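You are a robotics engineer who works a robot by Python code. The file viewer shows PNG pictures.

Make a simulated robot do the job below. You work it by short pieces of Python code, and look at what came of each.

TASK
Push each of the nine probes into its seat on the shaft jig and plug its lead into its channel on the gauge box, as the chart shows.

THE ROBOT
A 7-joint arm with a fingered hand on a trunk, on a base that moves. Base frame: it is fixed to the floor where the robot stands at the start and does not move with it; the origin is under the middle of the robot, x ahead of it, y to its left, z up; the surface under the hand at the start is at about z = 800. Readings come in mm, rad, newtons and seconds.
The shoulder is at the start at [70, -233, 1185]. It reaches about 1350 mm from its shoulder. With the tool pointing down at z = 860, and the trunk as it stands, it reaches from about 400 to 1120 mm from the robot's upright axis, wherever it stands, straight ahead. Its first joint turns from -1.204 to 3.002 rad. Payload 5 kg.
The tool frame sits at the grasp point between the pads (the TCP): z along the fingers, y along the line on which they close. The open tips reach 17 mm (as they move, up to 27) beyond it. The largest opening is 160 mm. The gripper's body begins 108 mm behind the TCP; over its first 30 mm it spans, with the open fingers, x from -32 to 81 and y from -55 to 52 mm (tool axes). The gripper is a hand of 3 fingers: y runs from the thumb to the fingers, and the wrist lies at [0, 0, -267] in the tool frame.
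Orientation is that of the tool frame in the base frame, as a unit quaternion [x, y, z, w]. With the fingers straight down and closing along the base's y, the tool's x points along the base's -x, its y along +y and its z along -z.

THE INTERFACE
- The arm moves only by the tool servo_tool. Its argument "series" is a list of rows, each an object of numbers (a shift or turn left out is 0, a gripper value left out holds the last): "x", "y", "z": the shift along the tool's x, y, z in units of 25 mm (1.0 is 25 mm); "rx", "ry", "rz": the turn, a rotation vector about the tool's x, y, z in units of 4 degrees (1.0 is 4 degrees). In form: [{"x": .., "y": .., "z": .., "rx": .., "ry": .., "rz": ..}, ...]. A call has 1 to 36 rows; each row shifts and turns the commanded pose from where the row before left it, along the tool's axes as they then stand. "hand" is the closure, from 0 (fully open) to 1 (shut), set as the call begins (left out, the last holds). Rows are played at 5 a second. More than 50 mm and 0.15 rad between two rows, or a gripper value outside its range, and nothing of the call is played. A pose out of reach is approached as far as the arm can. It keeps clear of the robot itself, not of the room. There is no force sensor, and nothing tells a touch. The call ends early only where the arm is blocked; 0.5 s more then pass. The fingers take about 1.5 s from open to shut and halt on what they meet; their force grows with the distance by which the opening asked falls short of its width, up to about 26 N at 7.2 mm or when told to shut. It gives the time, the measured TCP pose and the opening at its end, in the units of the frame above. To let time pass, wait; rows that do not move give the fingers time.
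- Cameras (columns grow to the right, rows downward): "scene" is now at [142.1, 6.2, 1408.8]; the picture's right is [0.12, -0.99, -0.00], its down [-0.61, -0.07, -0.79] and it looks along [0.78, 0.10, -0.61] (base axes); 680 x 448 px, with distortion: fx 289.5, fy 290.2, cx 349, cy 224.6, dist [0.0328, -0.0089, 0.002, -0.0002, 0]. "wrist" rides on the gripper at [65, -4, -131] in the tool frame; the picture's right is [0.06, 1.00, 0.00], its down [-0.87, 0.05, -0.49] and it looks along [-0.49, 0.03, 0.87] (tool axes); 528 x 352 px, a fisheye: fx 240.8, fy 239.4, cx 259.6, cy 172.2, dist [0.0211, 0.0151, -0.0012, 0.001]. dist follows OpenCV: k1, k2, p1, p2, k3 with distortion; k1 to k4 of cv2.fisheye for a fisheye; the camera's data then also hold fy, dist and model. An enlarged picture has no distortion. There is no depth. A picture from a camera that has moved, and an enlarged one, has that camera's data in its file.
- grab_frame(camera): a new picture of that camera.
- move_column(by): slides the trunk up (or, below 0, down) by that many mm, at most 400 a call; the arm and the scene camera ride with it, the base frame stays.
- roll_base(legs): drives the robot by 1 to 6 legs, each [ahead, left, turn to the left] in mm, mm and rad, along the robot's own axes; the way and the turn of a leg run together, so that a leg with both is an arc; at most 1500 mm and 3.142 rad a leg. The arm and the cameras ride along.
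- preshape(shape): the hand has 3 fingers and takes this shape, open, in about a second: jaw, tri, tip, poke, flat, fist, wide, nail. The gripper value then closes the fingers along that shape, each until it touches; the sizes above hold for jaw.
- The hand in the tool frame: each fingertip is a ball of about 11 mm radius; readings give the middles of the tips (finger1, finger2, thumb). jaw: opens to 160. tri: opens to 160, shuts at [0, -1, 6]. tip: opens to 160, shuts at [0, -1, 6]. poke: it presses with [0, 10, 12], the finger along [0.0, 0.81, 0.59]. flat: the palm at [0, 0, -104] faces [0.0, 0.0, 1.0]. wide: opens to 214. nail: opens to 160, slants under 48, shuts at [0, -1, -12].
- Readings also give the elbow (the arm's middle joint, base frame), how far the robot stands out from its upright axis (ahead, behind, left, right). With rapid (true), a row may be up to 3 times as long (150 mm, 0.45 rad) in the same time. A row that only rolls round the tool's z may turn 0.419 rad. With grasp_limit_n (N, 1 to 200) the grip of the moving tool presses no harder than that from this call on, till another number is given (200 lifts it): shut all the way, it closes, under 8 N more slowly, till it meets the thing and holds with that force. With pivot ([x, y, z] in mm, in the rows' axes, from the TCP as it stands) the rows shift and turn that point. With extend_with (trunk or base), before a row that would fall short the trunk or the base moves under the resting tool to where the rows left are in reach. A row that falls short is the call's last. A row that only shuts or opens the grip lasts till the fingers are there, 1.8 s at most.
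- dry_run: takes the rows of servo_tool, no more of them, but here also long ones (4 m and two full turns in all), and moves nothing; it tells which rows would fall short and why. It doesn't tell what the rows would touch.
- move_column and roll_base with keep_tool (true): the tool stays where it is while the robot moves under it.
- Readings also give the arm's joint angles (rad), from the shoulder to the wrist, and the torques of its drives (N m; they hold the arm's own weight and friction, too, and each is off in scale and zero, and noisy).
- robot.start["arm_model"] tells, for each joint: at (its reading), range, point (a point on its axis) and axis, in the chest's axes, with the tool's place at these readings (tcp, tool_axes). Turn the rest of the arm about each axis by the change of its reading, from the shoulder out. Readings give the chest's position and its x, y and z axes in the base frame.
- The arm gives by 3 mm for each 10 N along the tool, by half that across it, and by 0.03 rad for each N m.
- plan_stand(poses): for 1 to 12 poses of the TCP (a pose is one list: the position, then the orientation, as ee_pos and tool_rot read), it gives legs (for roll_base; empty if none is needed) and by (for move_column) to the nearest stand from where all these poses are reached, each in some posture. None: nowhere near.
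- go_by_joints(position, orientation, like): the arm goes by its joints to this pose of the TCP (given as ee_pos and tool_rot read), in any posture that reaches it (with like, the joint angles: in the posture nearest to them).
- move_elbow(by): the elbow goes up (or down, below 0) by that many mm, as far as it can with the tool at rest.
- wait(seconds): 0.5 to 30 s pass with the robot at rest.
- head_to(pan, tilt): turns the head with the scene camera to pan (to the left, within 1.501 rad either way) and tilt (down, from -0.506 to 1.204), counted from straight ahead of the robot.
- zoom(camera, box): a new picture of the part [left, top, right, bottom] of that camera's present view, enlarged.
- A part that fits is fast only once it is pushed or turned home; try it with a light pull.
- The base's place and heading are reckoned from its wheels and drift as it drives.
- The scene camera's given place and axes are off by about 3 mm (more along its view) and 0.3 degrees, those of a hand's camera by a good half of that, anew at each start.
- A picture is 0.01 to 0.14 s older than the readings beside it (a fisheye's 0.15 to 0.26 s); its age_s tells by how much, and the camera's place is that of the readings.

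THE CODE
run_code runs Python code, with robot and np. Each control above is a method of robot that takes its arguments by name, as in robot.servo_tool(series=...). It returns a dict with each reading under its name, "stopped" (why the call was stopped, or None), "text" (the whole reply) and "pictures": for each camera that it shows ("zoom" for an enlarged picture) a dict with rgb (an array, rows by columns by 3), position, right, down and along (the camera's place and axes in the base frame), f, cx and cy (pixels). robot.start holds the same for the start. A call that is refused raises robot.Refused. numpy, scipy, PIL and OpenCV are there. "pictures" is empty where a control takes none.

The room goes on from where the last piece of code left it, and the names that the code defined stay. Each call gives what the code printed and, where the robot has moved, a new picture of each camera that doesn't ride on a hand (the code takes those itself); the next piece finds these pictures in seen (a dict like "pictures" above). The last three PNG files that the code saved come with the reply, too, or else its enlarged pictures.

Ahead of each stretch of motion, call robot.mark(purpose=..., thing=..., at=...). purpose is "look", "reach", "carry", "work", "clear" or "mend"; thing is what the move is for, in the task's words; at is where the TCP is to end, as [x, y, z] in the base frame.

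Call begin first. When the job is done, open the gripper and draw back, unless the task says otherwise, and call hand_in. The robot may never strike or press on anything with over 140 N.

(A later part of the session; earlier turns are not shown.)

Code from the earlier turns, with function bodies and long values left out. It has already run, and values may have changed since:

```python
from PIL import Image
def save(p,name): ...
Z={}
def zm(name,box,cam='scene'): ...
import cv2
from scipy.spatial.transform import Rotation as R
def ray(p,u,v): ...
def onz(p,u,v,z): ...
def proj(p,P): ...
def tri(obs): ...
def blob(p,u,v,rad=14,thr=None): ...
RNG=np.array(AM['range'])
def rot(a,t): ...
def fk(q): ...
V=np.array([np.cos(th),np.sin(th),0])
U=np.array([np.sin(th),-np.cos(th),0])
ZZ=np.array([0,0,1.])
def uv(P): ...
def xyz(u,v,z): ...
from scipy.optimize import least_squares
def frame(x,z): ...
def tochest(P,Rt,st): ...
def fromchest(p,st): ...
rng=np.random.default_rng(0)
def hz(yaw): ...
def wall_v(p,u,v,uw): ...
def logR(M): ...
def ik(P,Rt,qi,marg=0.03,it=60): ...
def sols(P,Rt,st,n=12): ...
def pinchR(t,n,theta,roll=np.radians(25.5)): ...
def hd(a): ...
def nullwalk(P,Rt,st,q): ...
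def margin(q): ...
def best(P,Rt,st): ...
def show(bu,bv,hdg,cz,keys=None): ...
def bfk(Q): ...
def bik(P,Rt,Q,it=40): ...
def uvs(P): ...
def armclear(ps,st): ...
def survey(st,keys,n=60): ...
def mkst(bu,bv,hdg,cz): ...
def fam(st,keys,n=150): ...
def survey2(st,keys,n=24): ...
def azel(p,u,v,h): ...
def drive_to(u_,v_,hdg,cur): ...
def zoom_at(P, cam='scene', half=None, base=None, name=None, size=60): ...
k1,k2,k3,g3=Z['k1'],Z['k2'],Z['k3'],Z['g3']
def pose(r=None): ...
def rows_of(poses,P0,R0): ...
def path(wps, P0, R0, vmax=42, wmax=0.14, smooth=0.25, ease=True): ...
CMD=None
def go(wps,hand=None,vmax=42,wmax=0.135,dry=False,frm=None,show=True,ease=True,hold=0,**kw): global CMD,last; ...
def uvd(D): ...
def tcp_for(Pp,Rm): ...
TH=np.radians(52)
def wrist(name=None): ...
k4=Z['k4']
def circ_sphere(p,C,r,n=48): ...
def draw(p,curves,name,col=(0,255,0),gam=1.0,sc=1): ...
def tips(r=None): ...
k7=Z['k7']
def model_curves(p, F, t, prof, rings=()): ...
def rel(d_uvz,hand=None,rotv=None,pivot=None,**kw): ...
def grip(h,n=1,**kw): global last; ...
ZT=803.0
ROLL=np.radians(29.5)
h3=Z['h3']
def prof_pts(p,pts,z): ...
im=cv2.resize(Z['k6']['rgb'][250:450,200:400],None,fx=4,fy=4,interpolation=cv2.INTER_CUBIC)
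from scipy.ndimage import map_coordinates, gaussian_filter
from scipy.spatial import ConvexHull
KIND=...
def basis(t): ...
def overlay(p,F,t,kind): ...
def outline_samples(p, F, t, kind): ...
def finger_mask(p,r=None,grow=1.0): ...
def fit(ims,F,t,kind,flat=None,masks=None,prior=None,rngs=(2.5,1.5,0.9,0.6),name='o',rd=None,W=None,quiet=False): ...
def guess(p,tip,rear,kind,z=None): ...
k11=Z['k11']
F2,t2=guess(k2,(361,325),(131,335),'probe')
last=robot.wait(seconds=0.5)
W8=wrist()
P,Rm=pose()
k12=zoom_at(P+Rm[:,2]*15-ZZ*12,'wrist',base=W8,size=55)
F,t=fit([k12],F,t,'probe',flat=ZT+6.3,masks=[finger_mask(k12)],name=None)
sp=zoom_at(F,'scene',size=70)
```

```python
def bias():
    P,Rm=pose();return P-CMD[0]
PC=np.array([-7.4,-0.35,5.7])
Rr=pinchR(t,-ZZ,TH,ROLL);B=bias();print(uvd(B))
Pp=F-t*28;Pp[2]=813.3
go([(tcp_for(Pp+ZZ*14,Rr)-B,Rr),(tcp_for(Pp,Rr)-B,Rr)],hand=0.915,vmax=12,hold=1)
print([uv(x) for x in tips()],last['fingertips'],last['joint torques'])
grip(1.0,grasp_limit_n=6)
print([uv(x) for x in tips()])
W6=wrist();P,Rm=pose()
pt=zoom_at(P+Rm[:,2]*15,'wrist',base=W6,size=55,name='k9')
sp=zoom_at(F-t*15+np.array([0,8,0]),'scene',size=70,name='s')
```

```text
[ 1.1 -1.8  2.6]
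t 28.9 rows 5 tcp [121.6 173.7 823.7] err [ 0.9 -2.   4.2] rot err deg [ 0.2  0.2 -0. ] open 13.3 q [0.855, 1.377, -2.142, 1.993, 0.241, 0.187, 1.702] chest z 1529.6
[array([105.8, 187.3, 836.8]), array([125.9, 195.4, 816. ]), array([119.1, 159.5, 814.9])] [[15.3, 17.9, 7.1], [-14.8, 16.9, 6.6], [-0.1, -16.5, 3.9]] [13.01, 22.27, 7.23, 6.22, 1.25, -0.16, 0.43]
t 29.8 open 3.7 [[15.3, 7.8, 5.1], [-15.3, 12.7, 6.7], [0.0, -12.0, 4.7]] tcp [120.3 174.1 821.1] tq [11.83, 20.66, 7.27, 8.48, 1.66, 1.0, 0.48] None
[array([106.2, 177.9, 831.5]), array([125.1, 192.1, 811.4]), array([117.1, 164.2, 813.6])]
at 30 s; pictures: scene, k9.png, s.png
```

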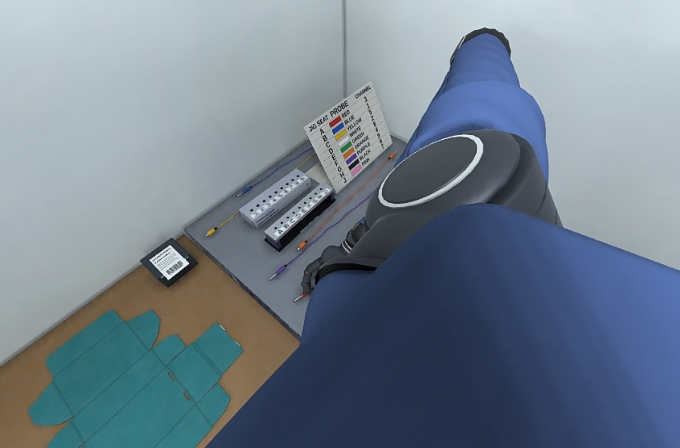

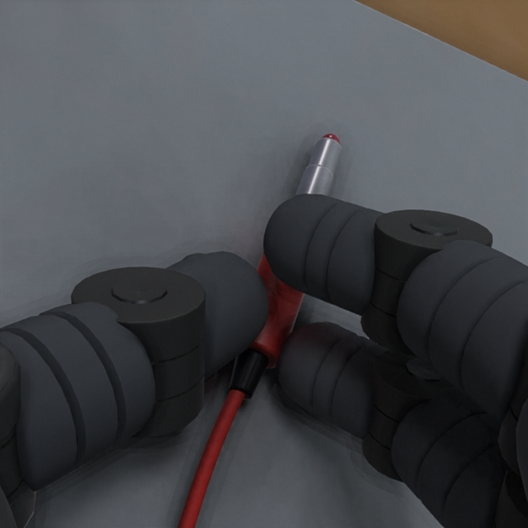

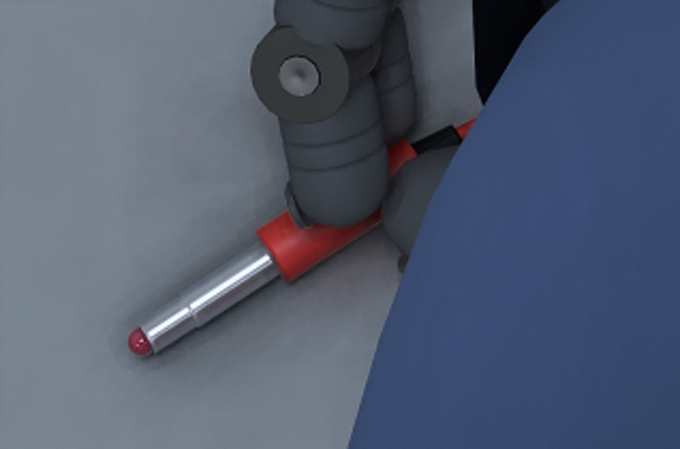

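```python
rel([0,0,-1.5],vmax=6,ease=False)
print([uv(x) for x in tips()],last['fingertips'],last['joint torques'])
robot.mark(purpose='carry',thing='red probe',at=xyz(200,419,900).round().tolist())
rel([0,0,32],vmax=9,hold=1)
print([uv(x) for x in tips()],last['fingertips'],last['joint torques'])
W7=wrist();P,Rm=pose()
pt=zoom_at(P+Rm[:,2]*15,'wrist',base=W7,size=55,name='k10')
ps=zoom_at(P+Rm[:,2]*15,'scene',size=90,name='s10')
```

```text
t 30.4 rows 1 tcp [120.2 174.4 821. ] err [-0.5 -1.3  3. ] rot err deg [ 0.1 -0.   0. ] open 1.6 q [0.852, 1.374, -2.142, 1.99, 0.246, 0.183, 1.698] chest z 1528.4
[array([106.4, 176.5, 830.7]), array([124.9, 192.4, 811.3]), array([116.9, 165.6, 814.5])] [[15.1, 6.1, 4.9], [-15.3, 12.7, 6.7], [0.4, -10.5, 4.4]] [12.28, 21.76, 6.53, 7.18, 1.21, 0.48, 0.5]
t 31.9 rows 6 tcp [120.2 174.4 852.5] err [-0.5 -1.3  2.5] rot err deg [0.1 0.1 0.1] open 0.0 q [0.874, 1.429, -2.119, 2.053, 0.192, 0.171, 1.693] chest z 1528.3
[array([106.4, 176.5, 862.2]), array([126. , 187.1, 842.3]), array([117.4, 168. , 847.3])] [[15.1, 6.1, 4.9], [-14.7, 7.6, 4.9], [0.2, -7.8, 3.8]] [11.63, 20.63, 8.39, 9.53, 1.72, 1.08, 0.52]
at 32 s; pictures: scene, k10.png, s10.png
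```

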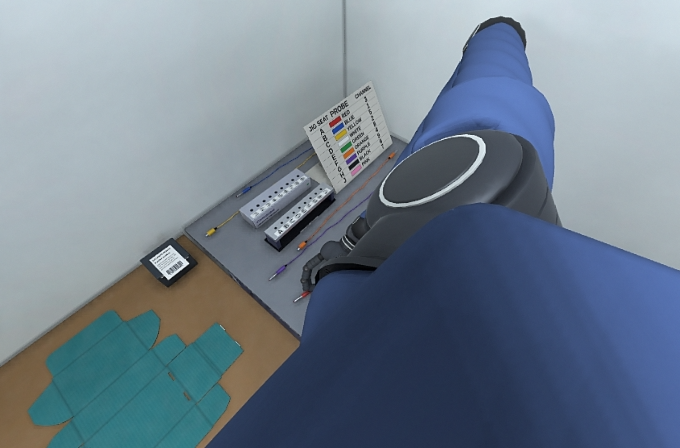

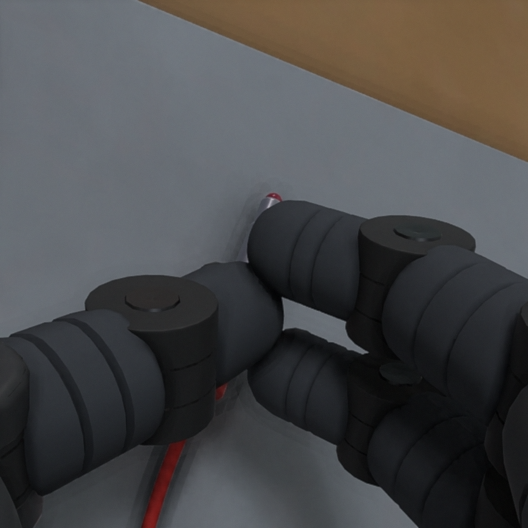

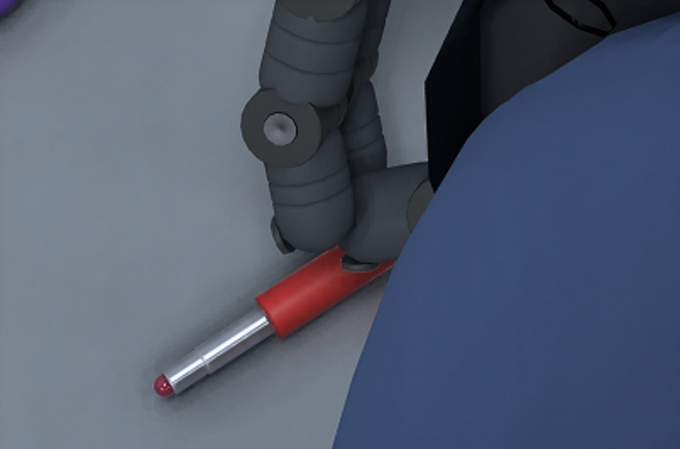

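```python
s10=Z['s10'];s_=Z['s']
for p,pts in ((s_,[(140,341),(272,254),(456,136)]),(s10,[(164,384),(269,316)])):
    print([uv(onz(p,u,v,ZT+6.3)) for u,v in pts])
k9=Z['k9']
Fa,ta=guess(k9,(332,135),(238,393),'probe');Fa,ta=fit([k9],Fa,ta,'probe',flat=ZT+6.3,name='o')
Fb,tb=fit([k9],Fa,ta,'probe',name='o2');print(np.linalg.norm(Fb-k9['position']))
T2_=[xyz(106.2,177.9,831.5),xyz(125.1,192.1,811.4),xyz(117.1,164.2,813.6)]
for x in T2_:
    d_=x-Fa;print('s',-(d_@ta),'dist',np.linalg.norm(d_-ta*(d_@ta)))
draw(k9,[circ_sphere(k9,c,10.5) for c in T2_]+overlay(k9,Fa,ta,'probe'),'o3',gam=0.6,sc=2)
```

```text
[array([ 58. , 199.1, 809.3]), array([ 88.5, 191.1, 809.3]), array([131.7, 179.1, 809.3])]
[array([ 57.2, 198. , 809.3]), array([ 87.7, 189.7, 809.3])]
fit F [ 95.7 186.3 809.3] t [-0.961, 0.275, -0.0] yaw 164.0 n [87] rms 0.09
fit F [ 82.1 191.9 797.4] t [-0.961, 0.236, -0.146] yaw 166.2 n [78] rms 0.13
189.7094799718913
s 12.431359042424875 dist 22.80260381901127
s 26.689738530100907 dist 13.808925594937891
s 26.682836558882858 dist 15.965915318169758
at 32 s; pictures: o.png, o2.png, o3.png
```

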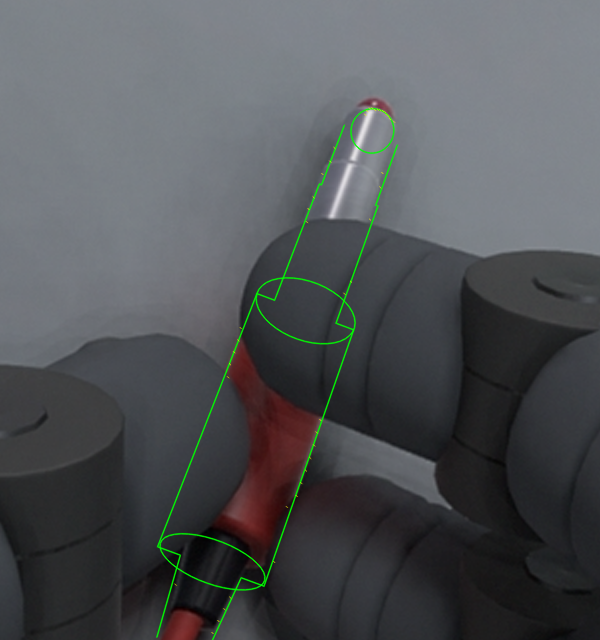

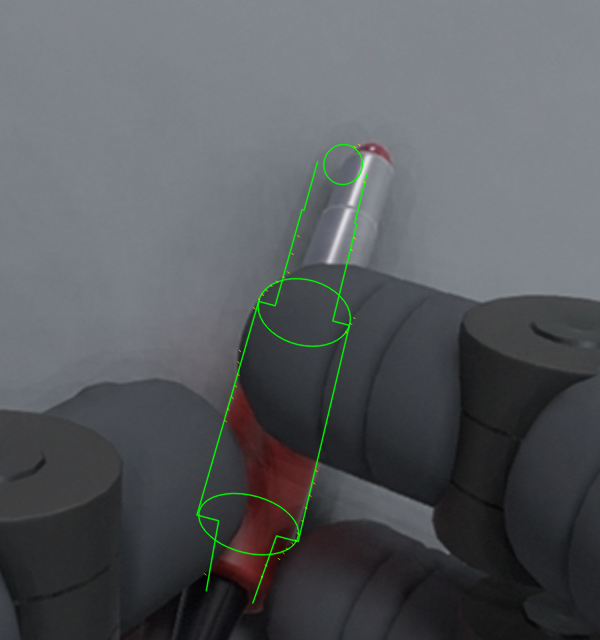

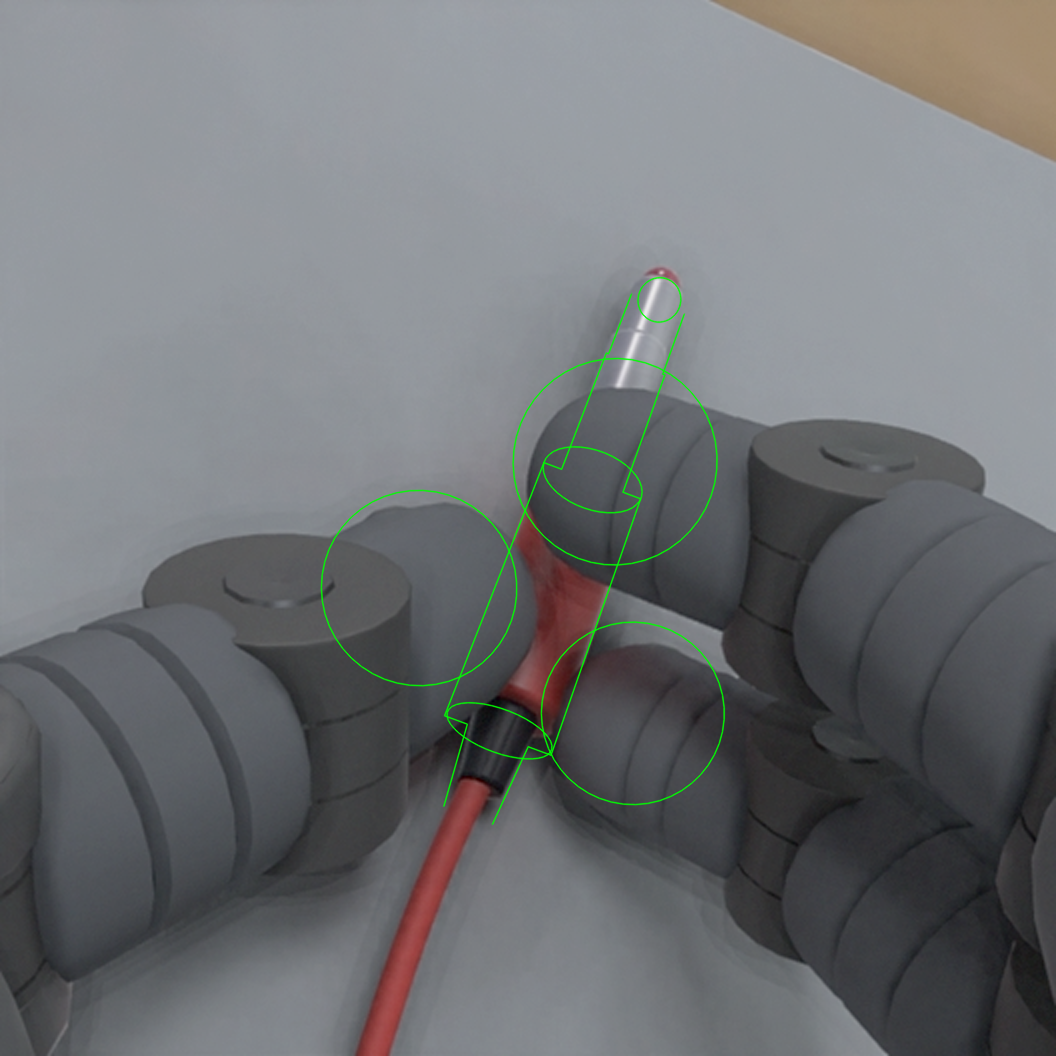

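```python
Wn=wrist('w')
# same untouched parts in the high view (W2) and now
pp=zoom_at(xyz(50,82,811),'wrist',base=Wn,size=45,name='pp')
pg=zoom_at(xyz(140,35,809),'wrist',base=Wn,size=60,name='pg')
F2,t2=fit([k2],xyz(89.9,183,809.3),hd(178.6),'probe',flat=ZT+6.3,name=None)
draw(k2,overlay(k2,F2,t2,'probe'),'_t',gam=0.8,sc=5);im=np.array(Image.open('_t.png'))[1450:1900,600:1900]
draw(k12,overlay(k12,F,t,'probe'),'_t',gam=0.8,sc=4);im2=np.array(Image.open('_t.png'))[600:1750,700:1400]
Image.fromarray(np.concatenate([im,np.pad(np.rot90(im2,-1),((0,0),(0,150),(0,0)))],0)).save('o.png')
import os;os.remove('_t.png')
```

```text
fit F [ 89.9 183.  809.3] t [-1.0, 0.024, 0.0] yaw 178.6 n [275] rms 0.10
at 32 s; pictures: pp.png, pg.png, o.png
```

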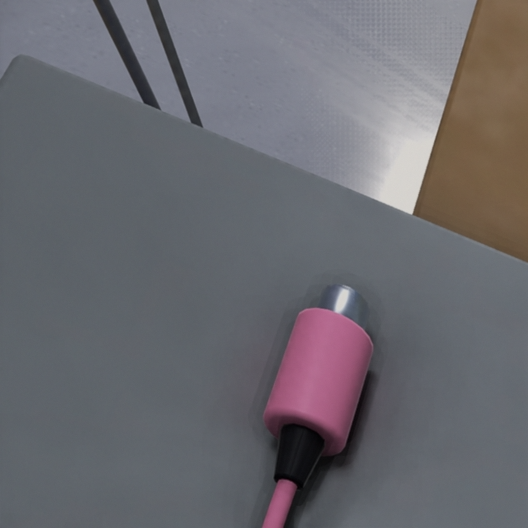

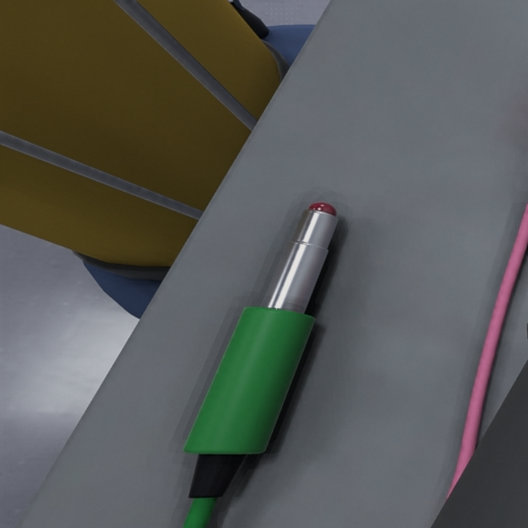

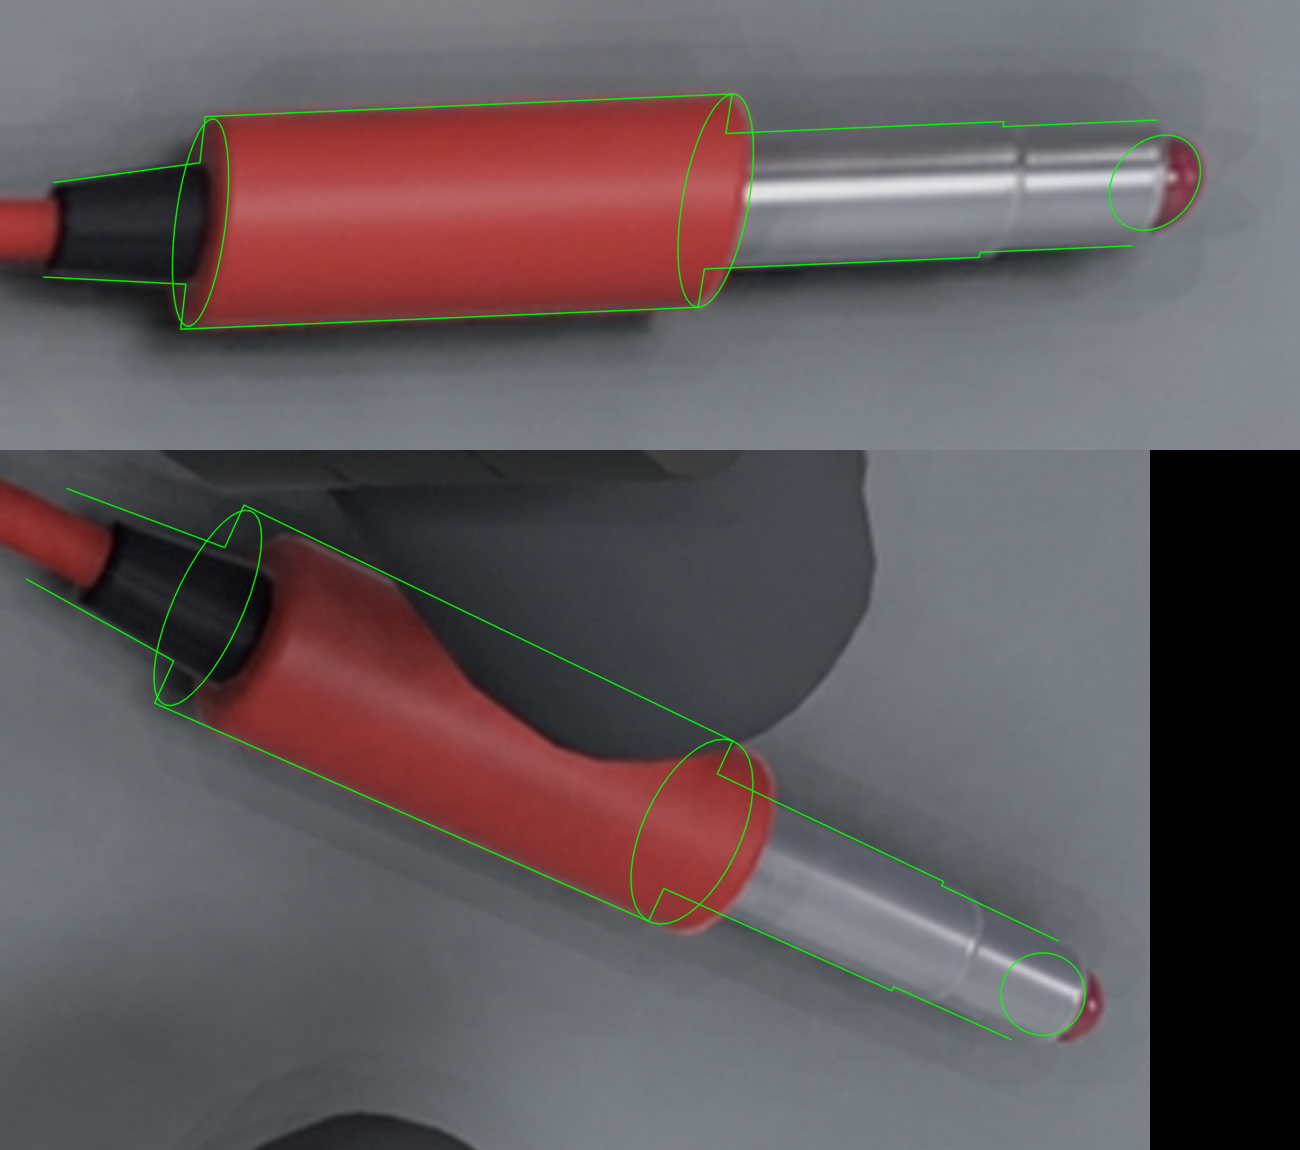

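```python
def chroma(im):
    im=im.astype(float);m=im.mean(-1,keepdims=True);return (im-m)/(m+15)
def fit(ims,F,t,kind,color='c',flat=None,masks=None,prior=None,rngs=(3,2,1.2,0.7,0.5),name='o',W=None,quiet=False,stemw=0.5):
    F=np.array(F,float);t=np.array(t,float);t/=np.linalg.norm(t);Fi,ti=F.copy(),t.copy();K=KIND[kind]
    G=[gaussian_filter(p['rgb'].astype(float),(0.7,0.7,0)) for p in ims];CH=[chroma(g) for g in G];BM=[];RM=[]
    for k,p in enumerate(ims):
        ref=np.array(COL[color],float)
        if color=='white': BM.append(np.clip((G[k].mean(-1)-np.median(G[k]))/40,-0.1,1))
        elif color=='black': BM.append(np.clip((np.median(G[k])-G[k].mean(-1))/40,0,1.3))
        else:
            c=chroma(ref[None,None])[0,0]-chroma(np.array([[[110,116,124]]]))[0,0];bg=chroma(np.array([[[110,116,124]]]))[0,0]
            BM.append(np.clip(((CH[k]-bg)@c)/(c@c),-0.1,0.9))
        RM.append(np.clip(CH[k][...,0]-CH[k][...,1],0,0.6)/0.6)
    for rg in rngs:
        a_,b_=basis(t);obs=[]
        for k,p in enumerate(ims):
            S_=outline_samples(p,F,t,kind);S_=S_[S_[:,5]!=3]
            if rg>1.3 and stemw<1: S_=S_[S_[:,5]!=1]
            X=F-np.outer(S_[:,0],t)+np.outer(S_[:,1],a_)+np.outer(S_[:,2],b_);px=proj(p,X);n=S_[:,3:5];part=S_[:,5].astype(int)
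            sc=p['f']/((F-p['position'])@p['along']);m=max(2.5,rg*sc);ts=np.arange(-m-1,m+1.01,0.25)
            xs=px[:,None,0]+n[:,None,0]*ts;ys=px[:,None,1]+n[:,None,1]*ts
            smp=lambda A:map_coordinates(A,[ys,xs],order=1,mode='nearest')
            b=smp(BM[k]);r_=smp(RM[k]);l=smp(G[k].mean(-1))/45
            g=np.where(part[:,None]==0,b[:,:-8]-b[:,8:],np.where(part[:,None]==2,r_[:,:-8]-r_[:,8:],np.abs(l[:,:-8]-l[:,8:])))
            g=g*np.exp(-0.5*(ts[4:-4]/(1.5*m))**2);j=g.argmax(1);gm=g.max(1);off=ts[4:-4][j]
            H_,W_=G[k].shape[:2];ok=(gm>0.12)&(j>0)&(j<g.shape[1]-1)&(px[:,0]>3)&(px[:,0]<W_-4)&(px[:,1]>3)&(px[:,1]<H_-4)
            if masks and masks[k] is not None:
                ok&=masks[k][np.clip(px[:,1].astype(int),0,H_-1),np.clip(px[:,0].astype(int),0,W_-1)]>np.linalg.norm(X-p['position'],axis=1)-2
            w=np.clip(gm/0.35,0.2,1)*np.array([1,stemw,0.6,0.5])[part]*(W[k] if W else 1)
            obs.append((p,S_[ok],(px+n*off[:,None])[ok],w[ok],sc))
        def unpack(x):
            dR=R.from_rotvec(a_*x[3]/30+b_*x[4]/30).as_matrix();return F+x[:3],dR@t,dR@a_,dR@b_
        def res(x):
            F2,t2,a2,b2=unpack(x);out=[];c_=0.3*rg+0.05
            for p,S_,q,w,sc in obs:
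                if not len(S_): continue
                e=((proj(p,F2-np.outer(S_[:,0],t2)+np.outer(S_[:,1],a2)+np.outer(S_[:,2],b2))-q)*S_[:,3:5]).sum(1)/sc
                out.append(w*np.sign(e)*np.sqrt(np.log1p((e/c_)**2))*c_)
            out.append(0.02*(F2-Fi));out.append(0.02*30*(t2-ti))
            if flat is not None: out.append([30*(F2[2]-flat) if flat else 0,30*30*t2[2]])
            if prior is not None: out.append(prior(F2,t2))
            return np.concatenate(out)
        s=least_squares(res,np.zeros(5));F,t,_,_=unpack(s.x)
    tiles=[]
    if name:
      for p,S_,q,w,sc in obs:
        z_=7.0/sc;c=proj(p,F-t*(K['L']-K['tip']+6)/2)[0];M=np.array([[z_,0,300-c[0]*z_],[0,z_,300-c[1]*z_]])
        im=cv2.warpAffine((255*(p['rgb']/255.)**0.75).astype(np.uint8),M,(600,600),flags=cv2.INTER_CUBIC)
        for cv_ in overlay(p,F,t,kind): cv2.polylines(im,[np.round((cv_*z_+M[:,2])*16).astype(np.int32).reshape(-1,1,2)],False,(0,255,255) if color=='green' else (0,255,0),1,cv2.LINE_AA,4)
        for x in q[::2]: cv2.circle(im,tuple(np.round(x*z_+M[:,2]).astype(int).tolist()),1,(255,255,0),-1)
        tiles.append(im)
      Image.fromarray(np.concatenate(tiles,1)).save(name+'.png')
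    if not quiet: print('fit F',uv(F),'t',np.round(uvd(t),3).tolist(),'yaw %.1f'%np.degrees(np.arctan2(t@V,t@U)),'n',[len(o[1]) for o in obs],'rms %.2f'%np.sqrt(np.mean(s.fun**2)))
    return F,t
COL=dict(red=(165,45,45),green=(35,115,55),pink=(175,95,140),blue=(35,70,150),yellow=(190,160,30),orange=(200,100,30),purple=(95,50,150),white=(200,200,200),black=(30,30,30))
pg,pp,k6=Z['pg'],Z['pp'],Z['k6']
Fg,tg_=guess(pg,(323,202),(204,497),'probe')
fit([pg],Fg,tg_,'probe','green',flat=0,name='o');fit([pg],Fg,tg_,'probe','green',name=None)
Fg,tg_=guess(k12,(317,165),(202,413),'probe')
fit([k12],Fg,tg_,'probe','red',flat=0,masks=[finger_mask(k12)*0+1e9],name='o2')
fit([k2],F2,t2,'probe','red',flat=0,name=None)
Fg,tg_=guess(pp,(345,287),(288,483),'plug')
fit([pp],Fg,tg_,'plug','pink',flat=0,name=None);fit([pp,k6],Fg,tg_,'plug','pink',flat=0,name='o3')
g4=Z['g4']
top=onz(g4,113,367,858);o_,d_=ray(g4,137,422);s__=((top-o_)[:2]@d_[:2])/(d_[:2]@d_[:2]);print('box bottom if top 858',o_+d_*s__,top)
```

```text
fit F [149.5  35.1 802.3] t [-0.999, -0.046, 0.0] yaw -177.4 n [285] rms 0.07
fit F [149.4  35.8 803.6] t [-0.998, -0.021, 0.052] yaw -178.8 n [321] rms 0.07
fit F [ 91.3 188.4 803.7] t [-0.955, 0.297, 0.0] yaw 162.7 n [178] rms 0.09
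fit F [ 90.5 183.  810.2] t [-1.0, 0.02, 0.0] yaw 178.8 n [247] rms 0.10
fit F [ 47.   84.4 802.3] t [-1.0, 0.009, 0.0] yaw 179.5 n [163] rms 0.08
fit F [ 52.9  85.8 812.8] t [-0.999, -0.033, -0.0] yaw -178.1 n [83, 129] rms 0.13
box bottom if top 858 [1000.2  306.8  805.3] [1000.  306.  858.]
at 32 s; pictures: o.png, o2.png, o3.png
```

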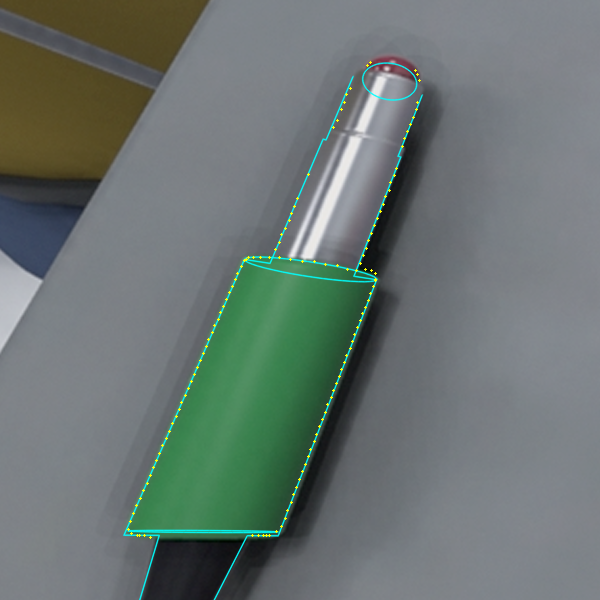

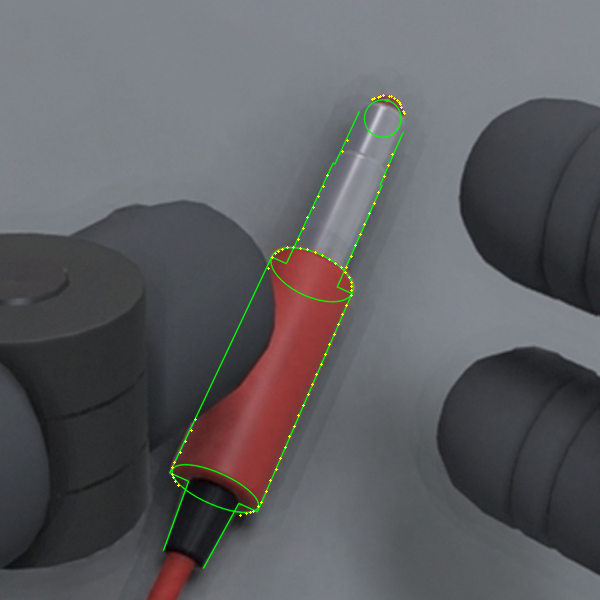

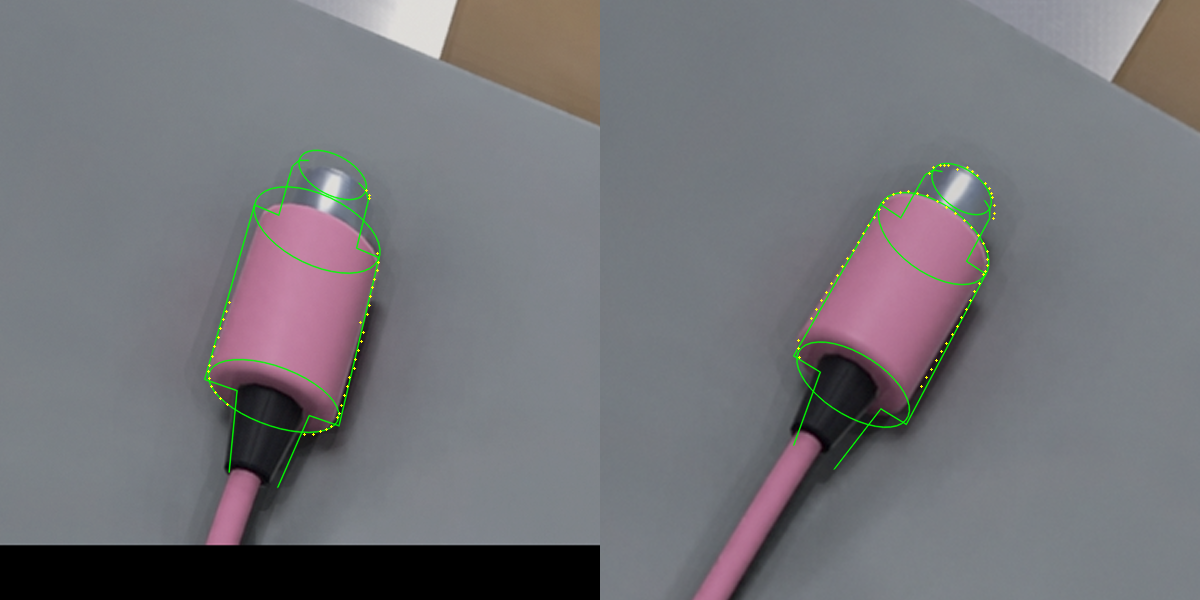

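```python
robot.mark(purpose='mend',thing='red probe',at=xyz(135,235,905).round().tolist())
rel([15,62,55],hand=0.8,vmax=30)
last=robot.preshape(shape='nail');print(last['opening'],last['fingertips'])
grip(0.86,grasp_limit_n=5);last=robot.wait(seconds=0.5);print(last['opening'],last['fingertips'])
P,Rm=pose();Wn=wrist()
n1=zoom_at(P-Rm[:,2]*12,'wrist',base=Wn,size=62,name='n1')
n2=zoom_at(P-Rm[:,2]*25+np.array([0,8,0]),'scene',size=105,name='n2');NAIL0=last
```

```text
t 33.4 rows 5 tcp [135.1 236.7 907.1] err [-0.5 -1.   2.1] rot err deg [ 0.1  0.  -0.1] open 31.5 q [0.97, 1.501, -2.018, 2.072, 0.021, 0.211, 1.768] chest z 1528.3
158.7 [[15.5, 87.8, 7.4], [-15.3, 88.6, 6.9], [0.6, -88.9, 6.0]]
t 37.4 open 22.7 [[15.3, 21.6, -11.9], [-15.3, 20.4, -12.6], [-0.3, -23.8, -14.5]] tcp [135.  236.5 907. ] tq [12.96, 19.1, 10.69, 8.78, 1.9, 1.07, 0.46] None
23.2 [[14.9, 22.6, -12.0], [-14.6, 21.7, -11.0], [-0.3, -23.6, -12.5]]
at 38 s; pictures: scene, n1.png, n2.png
```

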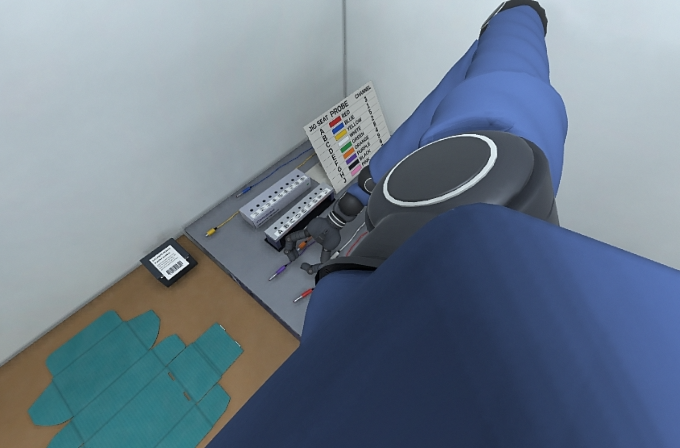

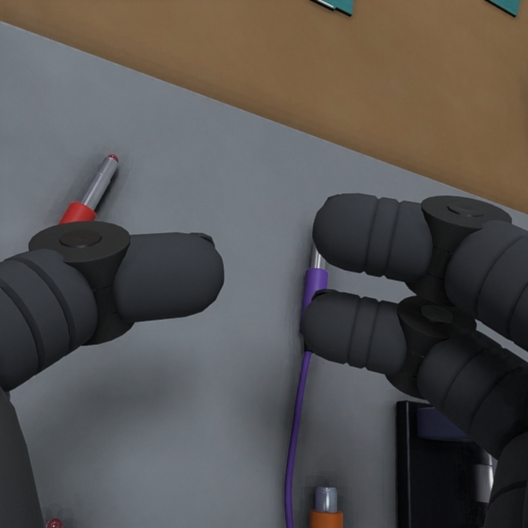

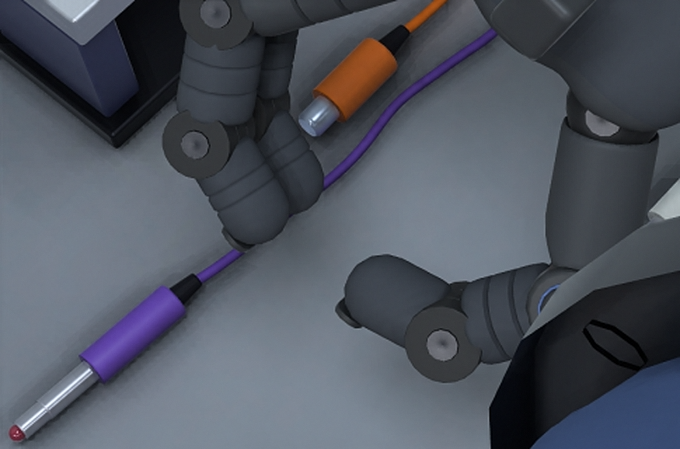

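```python
def downR(t): return frame(-np.array(t),-ZZ)          # tool down, camera on the lead's side
def levelR(a,tilt=0): # tool pointing along heading a (deg from U toward V), tilted down, camera up
    h=hd(a);k=np.radians(tilt);return frame(ZZ,h*np.cos(k)-ZZ*np.sin(k))
tg={}
for s,u_,v_,z_ in [('A',200,419,901),('E',322,419,901),('J',442,419,901)]:
    for a_ in (45,55,120,135): tg[s+str(a_)]=(xyz(u_,v_,z_),levelR(a_))
for s,u_,v_,z_ in [('1',206,569,882),('5',326,569,882),('9',447,569,882)]:
    for a_ in (10,180,192): tg[s+'_'+str(a_)]=(xyz(u_,v_,z_),levelR(a_,5))
for k,(u_,v_,a_) in dict(red=(105,183,180),green=(170,35,180),pink=(680,75,0),orange=(840,335,0),yel=(680,625,0),blue=(285,697,180),plug=(730,120,-30)).items(): tg[k]=(xyz(u_,v_,801),downR(hd(a_)))
def survey3(st,keys,n=80,mincl=50):
    Ps=[];Rs=[]
    for k in keys:
        p,Rc=tochest(*tg[k],st);Ps+= [p]*n;Rs+=[Rc]*n
    N=len(Ps);Q=np.c_[rng.uniform(.3,2,N),rng.uniform(0,1.5,N),rng.uniform(-2.56,-.5,N),rng.uniform(.6,2,N),rng.uniform(-1.4,1,N),rng.uniform(-1.5,1.5,N),rng.uniform(-2.8,2.8,N)]
    Q,e,ps=bik(np.array(Ps),np.array(Rs),Q,35);cl,W=armclear(ps,st)
    m=np.minimum(Q-RNG[:,0],RNG[:,1]-Q).min(1);m[(e>1)|(cl<mincl)|(Q[:,2]>0.3)|(Q[:,1]>1.8)]=-9
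    out={}
    for i,k in enumerate(keys):
        j=i*n+np.argmax(m[i*n:(i+1)*n]);out[k]=(m[j],Q[j],W[j,3],cl[j])
    return out
np.set_printoptions(precision=2)
def stnow(): x,y,h=last['robot x, y, heading'];return (x,y,h,last['chest position'][2])
for k,v in survey3(stnow(),list(tg),150).items(): print('%7s'%k,'%.2f'%v[0],v[1],v[2].round(),round(v[3]))
keys=['1_180','5_180','9_180','1_192','5_192','9_192','1_10','5_10','9_10','plug','A135','J120','A55','J55']
print(keys)
for cz in (1300,1540):
  for bu,bv in ((-500,-230),(-300,-230),(100,-250),(300,-250),(450,-250)):
    for hdg in (20,-15):
        o=survey3(mkst(bu,bv,hdg,cz),keys,50)
        print(cz,'%4d %4d %3d'%(bu,bv,hdg),' '.join('%5.2f'%o[k][0] if o[k][0]>-9 else '  -- ' for k in keys))
np.set_printoptions(precision=1)
```

```text
A45 0.37 [-0.22  0.   -0.15  1.72  1.1   0.05  1.62] [  74. -236.  973.] 71
    A55 0.47 [-0.29  0.13 -0.2   1.77  1.    0.    1.7 ] [ 147. -265.  985.] 71
   A120 0.69 [-0.46  0.83 -0.24  1.71  0.3   0.44  2.29] [ 489. -224. 1170.] 71
   A135 0.77 [-0.38  0.56  0.24  1.57 -0.67  0.6   1.88] [ 388. -240. 1079.] 71
    E45 0.48 [-0.26  0.08  0.02  1.73  0.93 -0.01  1.7 ] [ 124. -251.  979.] 70
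    E55 0.61 [-0.35  0.22 -0.04  1.77  0.86 -0.04  1.82] [ 206. -280. 1001.] 67
   E120 0.66 [-0.5   0.61  0.26  1.57 -0.31  0.61  2.07] [ 418. -281. 1113.] 71
   E135 0.75 [-0.4   0.74  0.21  1.41 -0.58  0.82  1.96] [ 461. -215. 1138.] 71
    J45 0.61 [-0.29  0.21  0.13  1.68  0.84 -0.08  1.84] [ 201. -251.  993.] 64
    J55 0.68 [-0.38  0.28  0.14  1.71  0.69 -0.05  1.95] [ 249. -286. 1016.] 67
   J120 0.65 [-0.5   0.75  0.26  1.38 -0.25  0.79  2.19] [ 473. -250. 1157.] 71
   J135 0.80 [-0.35  0.86  0.17  1.17 -0.63  1.03  1.94] [ 502. -171. 1178.] 71
   1_10 -0.00 [ 0.46 -0.23  0.25  0.94  1.47  0.24  1.74] [ -95.  105. 1055.] 75
  1_180 0.44 [ 0.81  0.84 -1.51  0.68 -0.38  1.56  2.06] [ 406.  201. 1258.] 51
  1_192 0.15 [ 0.86  0.68 -1.69  0.37  0.01  1.86  2.37] [ 329.  242. 1230.] 75
   5_10 0.06 [ 0.41 -0.08  0.21  1.01  1.41  0.09  1.72] [ -12.   96. 1031.] 75
  5_180 -9.00 [ 0.78  0.72 -1.51  0.22 -0.    1.91  2.39] [ 409.  187. 1246.] 22
  5_192 -9.00 [ 1.02  0.69 -0.46 -0.24 -2.16  0.1   0.55] [ 397.  203. 1250.] 21
   9_10 0.15 [ 0.38  0.06  0.22  1.    1.32 -0.02  1.74] [  66.   97. 1025.] 75
  9_180 -9.00 [ 0.77  0.73 -1.52  0.03  0.    2.08  2.39] [ 481.  142. 1295.] 21
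  9_192 -9.00 [ 0.84  1.   -1.69  0.63  0.01  1.86  2.32] [ 348.  219. 1217.] 23
    red 0.37 [ 0.75  1.09 -1.56  2.14 -1.09 -0.68 -0.54] [ 506.  122. 1318.] 238
  green 0.23 [-0.43  1.05 -0.39  2.28 -1.19 -0.91 -0.9 ] [ 552. -165. 1252.] 238
   pink 0.88 [ 0.35  1.69 -1.59  1.6  -0.34  0.08  1.7 ] [ 619.  -74. 1557.] 238
 orange 0.61 [ 0.95  1.25 -1.95  0.65 -0.72  0.57  1.44] [ 551.   93. 1397.] 137
    yel -9.00 [ 1.02  0.76 -2.75  0.11  0.01  1.08 -3.8 ] [ 360.  206. 1214.] 30
   blue -9.00 [ 0.96  0.65 -0.99  0.62 -1.27 -0.41 -1.64] [ 309.  289. 1283.] 40
   plug 0.84 [ 0.58  1.64 -1.72  1.44 -0.45  0.18  2.16] [ 619.  -70. 1530.] 238
['1_180', '5_180', '9_180', '1_192', '5_192', '9_192', '1_10', '5_10', '9_10', 'plug', 'A135', 'J120', 'A55', 'J55']
1300 -500 -230  20   --    --    --    --    --    --   0.06  0.10  0.51  0.14 -0.37  0.03  0.02 -0.00
1300 -500 -230 -15   --    --    --    --    --    --   0.12  0.31  0.57  0.05  0.76  0.71  0.01  0.76
1300 -300 -230  20  0.42   --    --   0.20 -0.20   --  -0.26 -0.07  0.13 -0.93 -0.00 -0.23 -0.15  0.04
1300 -300 -230 -15  0.33   --    --  -0.01   --    --  -0.15  0.00  0.18  0.25  0.73  0.76  0.03 -0.11
1300  100 -250  20 -1.15 -1.31   --  -1.33 -1.43 -1.62 -0.40 -0.34 -0.34 -1.48  0.27  0.19 -0.47 -0.29
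1300  100 -250 -15 -1.08   --    --    --    --    --  -0.36 -0.22 -0.07  0.25  0.47  0.49 -0.06 -0.09
1300  300 -250  20 -0.87 -1.07   --  -0.98 -1.19 -1.35 -0.53 -0.31 -0.38   --  -0.26  0.20 -0.13 -0.51
1300  300 -250 -15   --    --    --  -0.50   --    --  -0.30 -0.39 -0.31 -0.35  0.50 -0.25 -0.29 -0.07
1300  450 -250  20 -0.73   --    --  -0.83   --  -0.99 -0.32 -0.63 -0.35   --  -0.03 -0.25 -0.11 -0.04
1300  450 -250 -15   --    --    --    --    --    --    --  -0.25 -0.38 -0.32 -0.29 -0.03 -0.26 -0.04
1540 -500 -230  20   --    --    --    --    --    --   0.23  0.48  0.77   --   0.37   --   0.53  0.20
1540 -500 -230 -15   --    --    --    --    --    --   0.42  0.60  0.34   --   0.75   --   0.73  0.82
1540 -300 -230  20  0.09   --    --    --    --    --  -0.01  0.11  0.30  0.44  0.39  0.36  0.48  0.48
1540 -300 -230 -15   --    --    --    --    --    --   0.10  0.27  0.51  0.59  0.96  0.89  0.66  0.84
1540  100 -250  20 -0.53 -0.97   --  -1.01   --    --  -0.33 -0.19 -0.07  0.55  0.69  0.46  0.22  0.35
1540  100 -250 -15  0.03   --    --   0.10   --    --   0.02  0.00  0.06  0.61  0.89  0.92  0.22  0.47
1540  300 -250  20 -0.79   --    --  -0.37   --    --  -0.07 -0.26 -0.32 -0.63  0.74  0.68  0.03  0.11
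1540  300 -250 -15 -2.23   --    --    --    --    --    --    --  -0.00  0.21  0.80  0.83 -0.02  0.27
1540  450 -250  20 -0.43   --    --  -0.22   --    --    --  -0.03 -0.22  0.28  0.83  0.66 -0.12  0.15
1540  450 -250 -15   --    --    --    --    --    --    --    --    --   0.22  0.57  0.83 -0.15  0.12
at 38 s; pictures: none, as the robot has not moved
```

```python
def qfor(P,Rt,seed=None):
    st=stnow();p,Rc=tochest(np.array(P,float),Rt,st);q=np.array(seed if seed is not None else last['joint angles'],float)
    q,e=ik(p,Rc,q,marg=0.08,it=120);return q,e
def via(P1,R1,n=4,seed=None,lift=0,frm=None,q_from=None):
    # orientations along the joint-friendly way, places along a line with an arch
    P0,R0=frm if frm is not None else (CMD or pose());qa=np.array(q_from if q_from is not None else last['joint angles']);qb,e=qfor(P1,R1,seed)
    if e>1: print('no ik',e,qb)
    Rb=rot(ZZ,stnow()[2]);out=[]
    Ea=R.from_matrix(R0@(Rb@fk(qa)[1]).T).as_rotvec();Eb=R.from_matrix(R1@(Rb@fk(qb)[1]).T).as_rotvec()
    for s in np.arange(1,n)/n:
        Rm=R.from_rotvec(Ea*(1-s)+Eb*s).as_matrix()@Rb@fk(qa*(1-s)+qb*s)[1]
        out.append((P0*(1-s)+np.array(P1)*s+ZZ*lift*4*s*(1-s),Rm))
    return out+[(np.array(P1,float),R1)],qb
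F=xyz(91.5,186.8,806);t=hd(163.5)
Rd=downR(t);P1=F-t*27;P1[2]=835
wp,qb=via(P1,Rd,seed=[0.9,1.2,-1.8,2.1,-1,-0.6,-0.5],lift=15);print(qb)
for P_,R_ in wp: print(uv(P_),uvd(R_[:,2]),uvd(R_[:,0]))
go(wp,dry=True)
```

```text
[ 0.9  1.1 -1.8  2.2 -1.1 -0.6 -0.2]
[131.1 223.  898.7] [-0.6  0.1 -0.8] [-0.6 -0.7  0.4]
[126.5 208.4 885. ] [-0.4 -0.  -0.9] [-0.1 -1.   0.1]
[122.  193.8 863.7] [-0.2 -0.1 -1. ] [ 0.5 -0.8 -0.1]
[117.4 179.1 835. ] [ 0.  0. -1.] [ 1.  -0.3  0. ]
dry 22 every row is in reach
fingertips at the last pose, as now bent (base frame): [[633.0, 285.0, 849.0], [636.0, 315.0, 849.0], [680.0, 295.0, 850.0]]
at 38 s; pictures: scene
```

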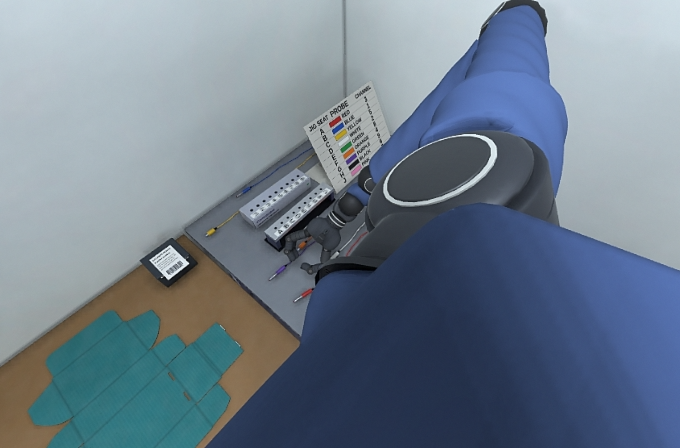

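```python
go(wp,hold=1);print(last['joint torques'])
ZT=800.0
Wn=wrist();k=zoom_at(F-t*5,'wrist',base=Wn,size=55,name='k')
F,t=fit([k],F,t,'probe','red',flat=ZT+6.3,masks=[finger_mask(k)],rngs=(5,3,2,1.2,0.7,0.5))
fit([k],F,t,'probe','red',flat=0,masks=[finger_mask(k)],name=None)
```

```text
t 42.6 rows 23 tcp [117.8 179.6 835.1] err [0.4 0.5 0.1] rot err deg [ 0.1 -0.2 -0.2] open 23.2 q [1.243, 1.065, -2.138, 2.229, -0.92, -0.628, -0.122] chest z 1529.4
[26.62, 6.79, 11.15, 9.05, -0.06, 0.17, 0.48]
fit F [ 89.3 186.2 806.3] t [-0.97, 0.243, 0.0] yaw 165.9 n [208] rms 0.08
fit F [ 88.9 186.3 805.6] t [-0.97, 0.243, 0.0] yaw 165.9 n [207] rms 0.08
at 43 s; pictures: scene, k.png, o.png
```

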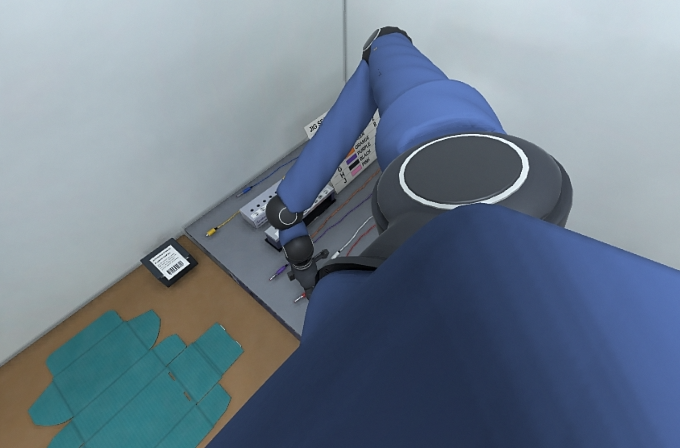

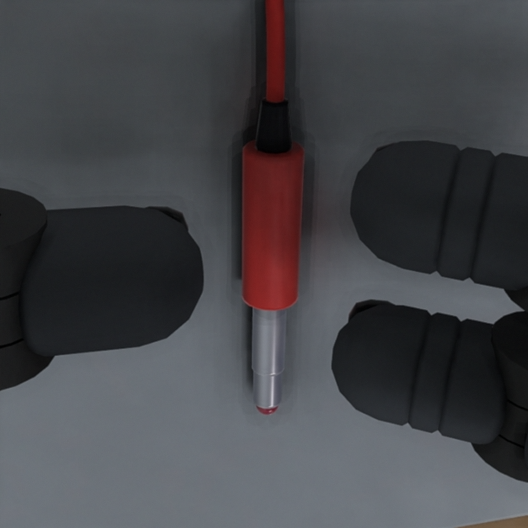

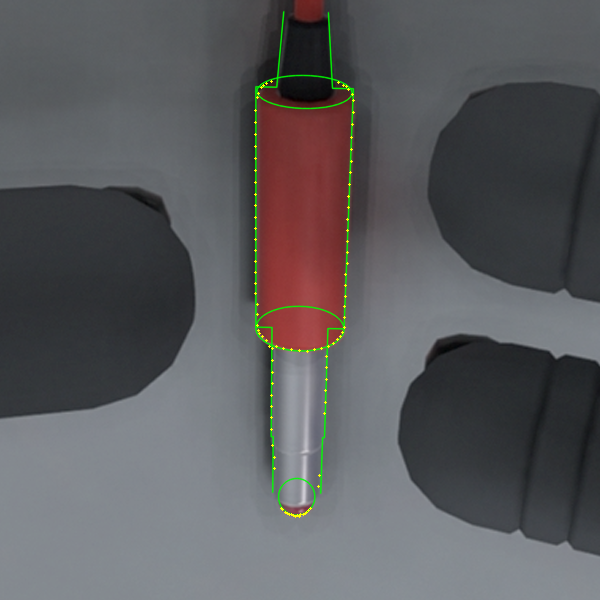

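```python
F=F-t*1.6;Rd=downR(t);P1=F-t*27;P1[2]=803.5;B=bias()
go([(P1+ZZ*10-B,Rd),(P1-B,Rd)],vmax=12);print(last['joint torques'],last['fingertips'])
for i in range(4):
    e=bias()[2]-B[2]
    if e>0.9: break
    rel([0,0,-1.8],ease=False,vmax=5);print(last['joint torques'],last['fingertips'])
print([uv(x) for x in tips()])
```

```text
t 44.0 rows 5 tcp [117.  178.9 804.8] err [0.3 0.1 1.4] rot err deg [0.  0.  0.1] open 23.2 q [1.199, 1.038, -2.15, 2.171, -0.855, -0.634, -0.213] chest z 1532.7
[26.7, 8.09, 11.32, 9.14, 0.0, 0.18, 0.49] [[14.9, 22.6, -12.0], [-14.6, 21.7, -11.0], [-0.3, -23.6, -12.5]]
[array([126. , 153.4, 816.8]), array([ 97.6, 161.4, 815.8]), array([122.4, 201.9, 817.3])]
at 44 s; pictures: scene
```

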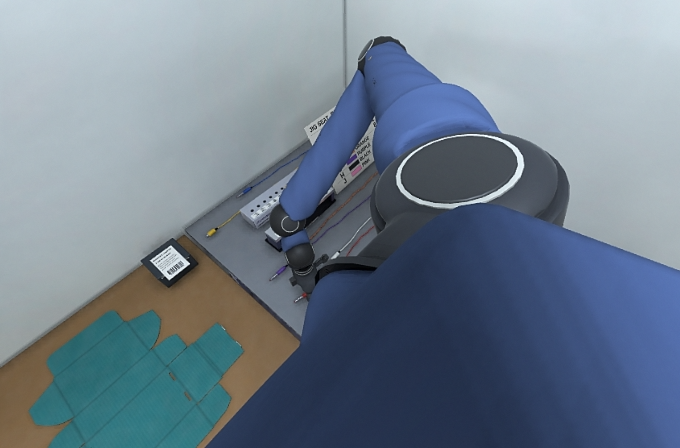

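```python
def force(r0,r1=None):
    r1=r1 or last;q=np.array(r1['joint angles']);p,Rm,ps,axs=fk(q);J=np.cross(axs,p-ps)/1000
    dt=np.array(r1['joint torques'])-np.array(r0['joint torques']);w=1/np.array([1.0,1.0,.7,.6,.12,.1,.1])
    f=-np.linalg.lstsq(J*w[:,None],dt*w,rcond=None)[0];return uvd(rot(ZZ,r1['robot x, y, heading'][2])@f)
r0=last
for i in range(4):
    rel([0,0,-2],ease=False,vmax=5);f=force(r0);print(last['joint torques'],last['fingertips'],f)
    if f[2]>3: break
print([uv(x) for x in tips()])
```

```text
t 44.6 rows 1 tcp [116.  178.6 802.1] err [-0.7 -0.2  0.7] rot err deg [0.  0.2 0.1] open 23.2 q [1.196, 1.037, -2.149, 2.166, -0.852, -0.634, -0.218] chest z 1532.7
[27.62, 6.64, 10.33, 9.84, 0.05, 0.01, 0.49] [[14.9, 22.6, -12.0], [-14.6, 21.7, -11.0], [-0.3, -23.6, -12.5]] [-0.  -0.3 -0.7]
t 45.2 rows 1 tcp [118.1 178.  800.5] err [ 1.4 -0.8  1.1] rot err deg [0.  0.2 0.1] open 23.2 q [1.192, 1.035, -2.149, 2.161, -0.846, -0.634, -0.222] chest z 1532.7
[27.55, 6.89, 10.71, 9.82, -0.12, 0.15, 0.47] [[14.9, 22.6, -12.0], [-14.6, 21.7, -11.0], [-0.3, -23.6, -12.5]] [-0.3  0.2 -1.6]
t 45.8 rows 1 tcp [118.1 177.6 799.6] err [ 1.4 -1.2  2.2] rot err deg [0.  0.2 0.1] open 23.2 q [1.189, 1.035, -2.149, 2.157, -0.843, -0.634, -0.227] chest z 1532.7
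[27.74, 7.24, 10.26, 9.74, -0.07, 0.19, 0.49] [[14.9, 22.6, -12.0], [-14.6, 21.7, -11.0], [-0.3, -23.6, -12.5]] [-0.2  0.3 -0.9]
t 46.5 rows 1 tcp [116.8 177.5 797.7] err [ 0.1 -1.3  2.3] rot err deg [0.1 0.1 0.1] open 23.2 q [1.187, 1.033, -2.149, 2.157, -0.841, -0.635, -0.227] chest z 1532.8
[26.48, 6.62, 9.98, 8.35, 0.06, 0.09, 0.45] [[14.9, 22.6, -12.0], [-14.6, 21.7, -11.0], [-0.4, -23.6, -13.3]] [ 0.1 -0.3  3.5]
[array([125.8, 152. , 809.7]), array([ 97.4, 160. , 808.8]), array([122.1, 200.5, 811. ])]
at 46 s; pictures: scene
```

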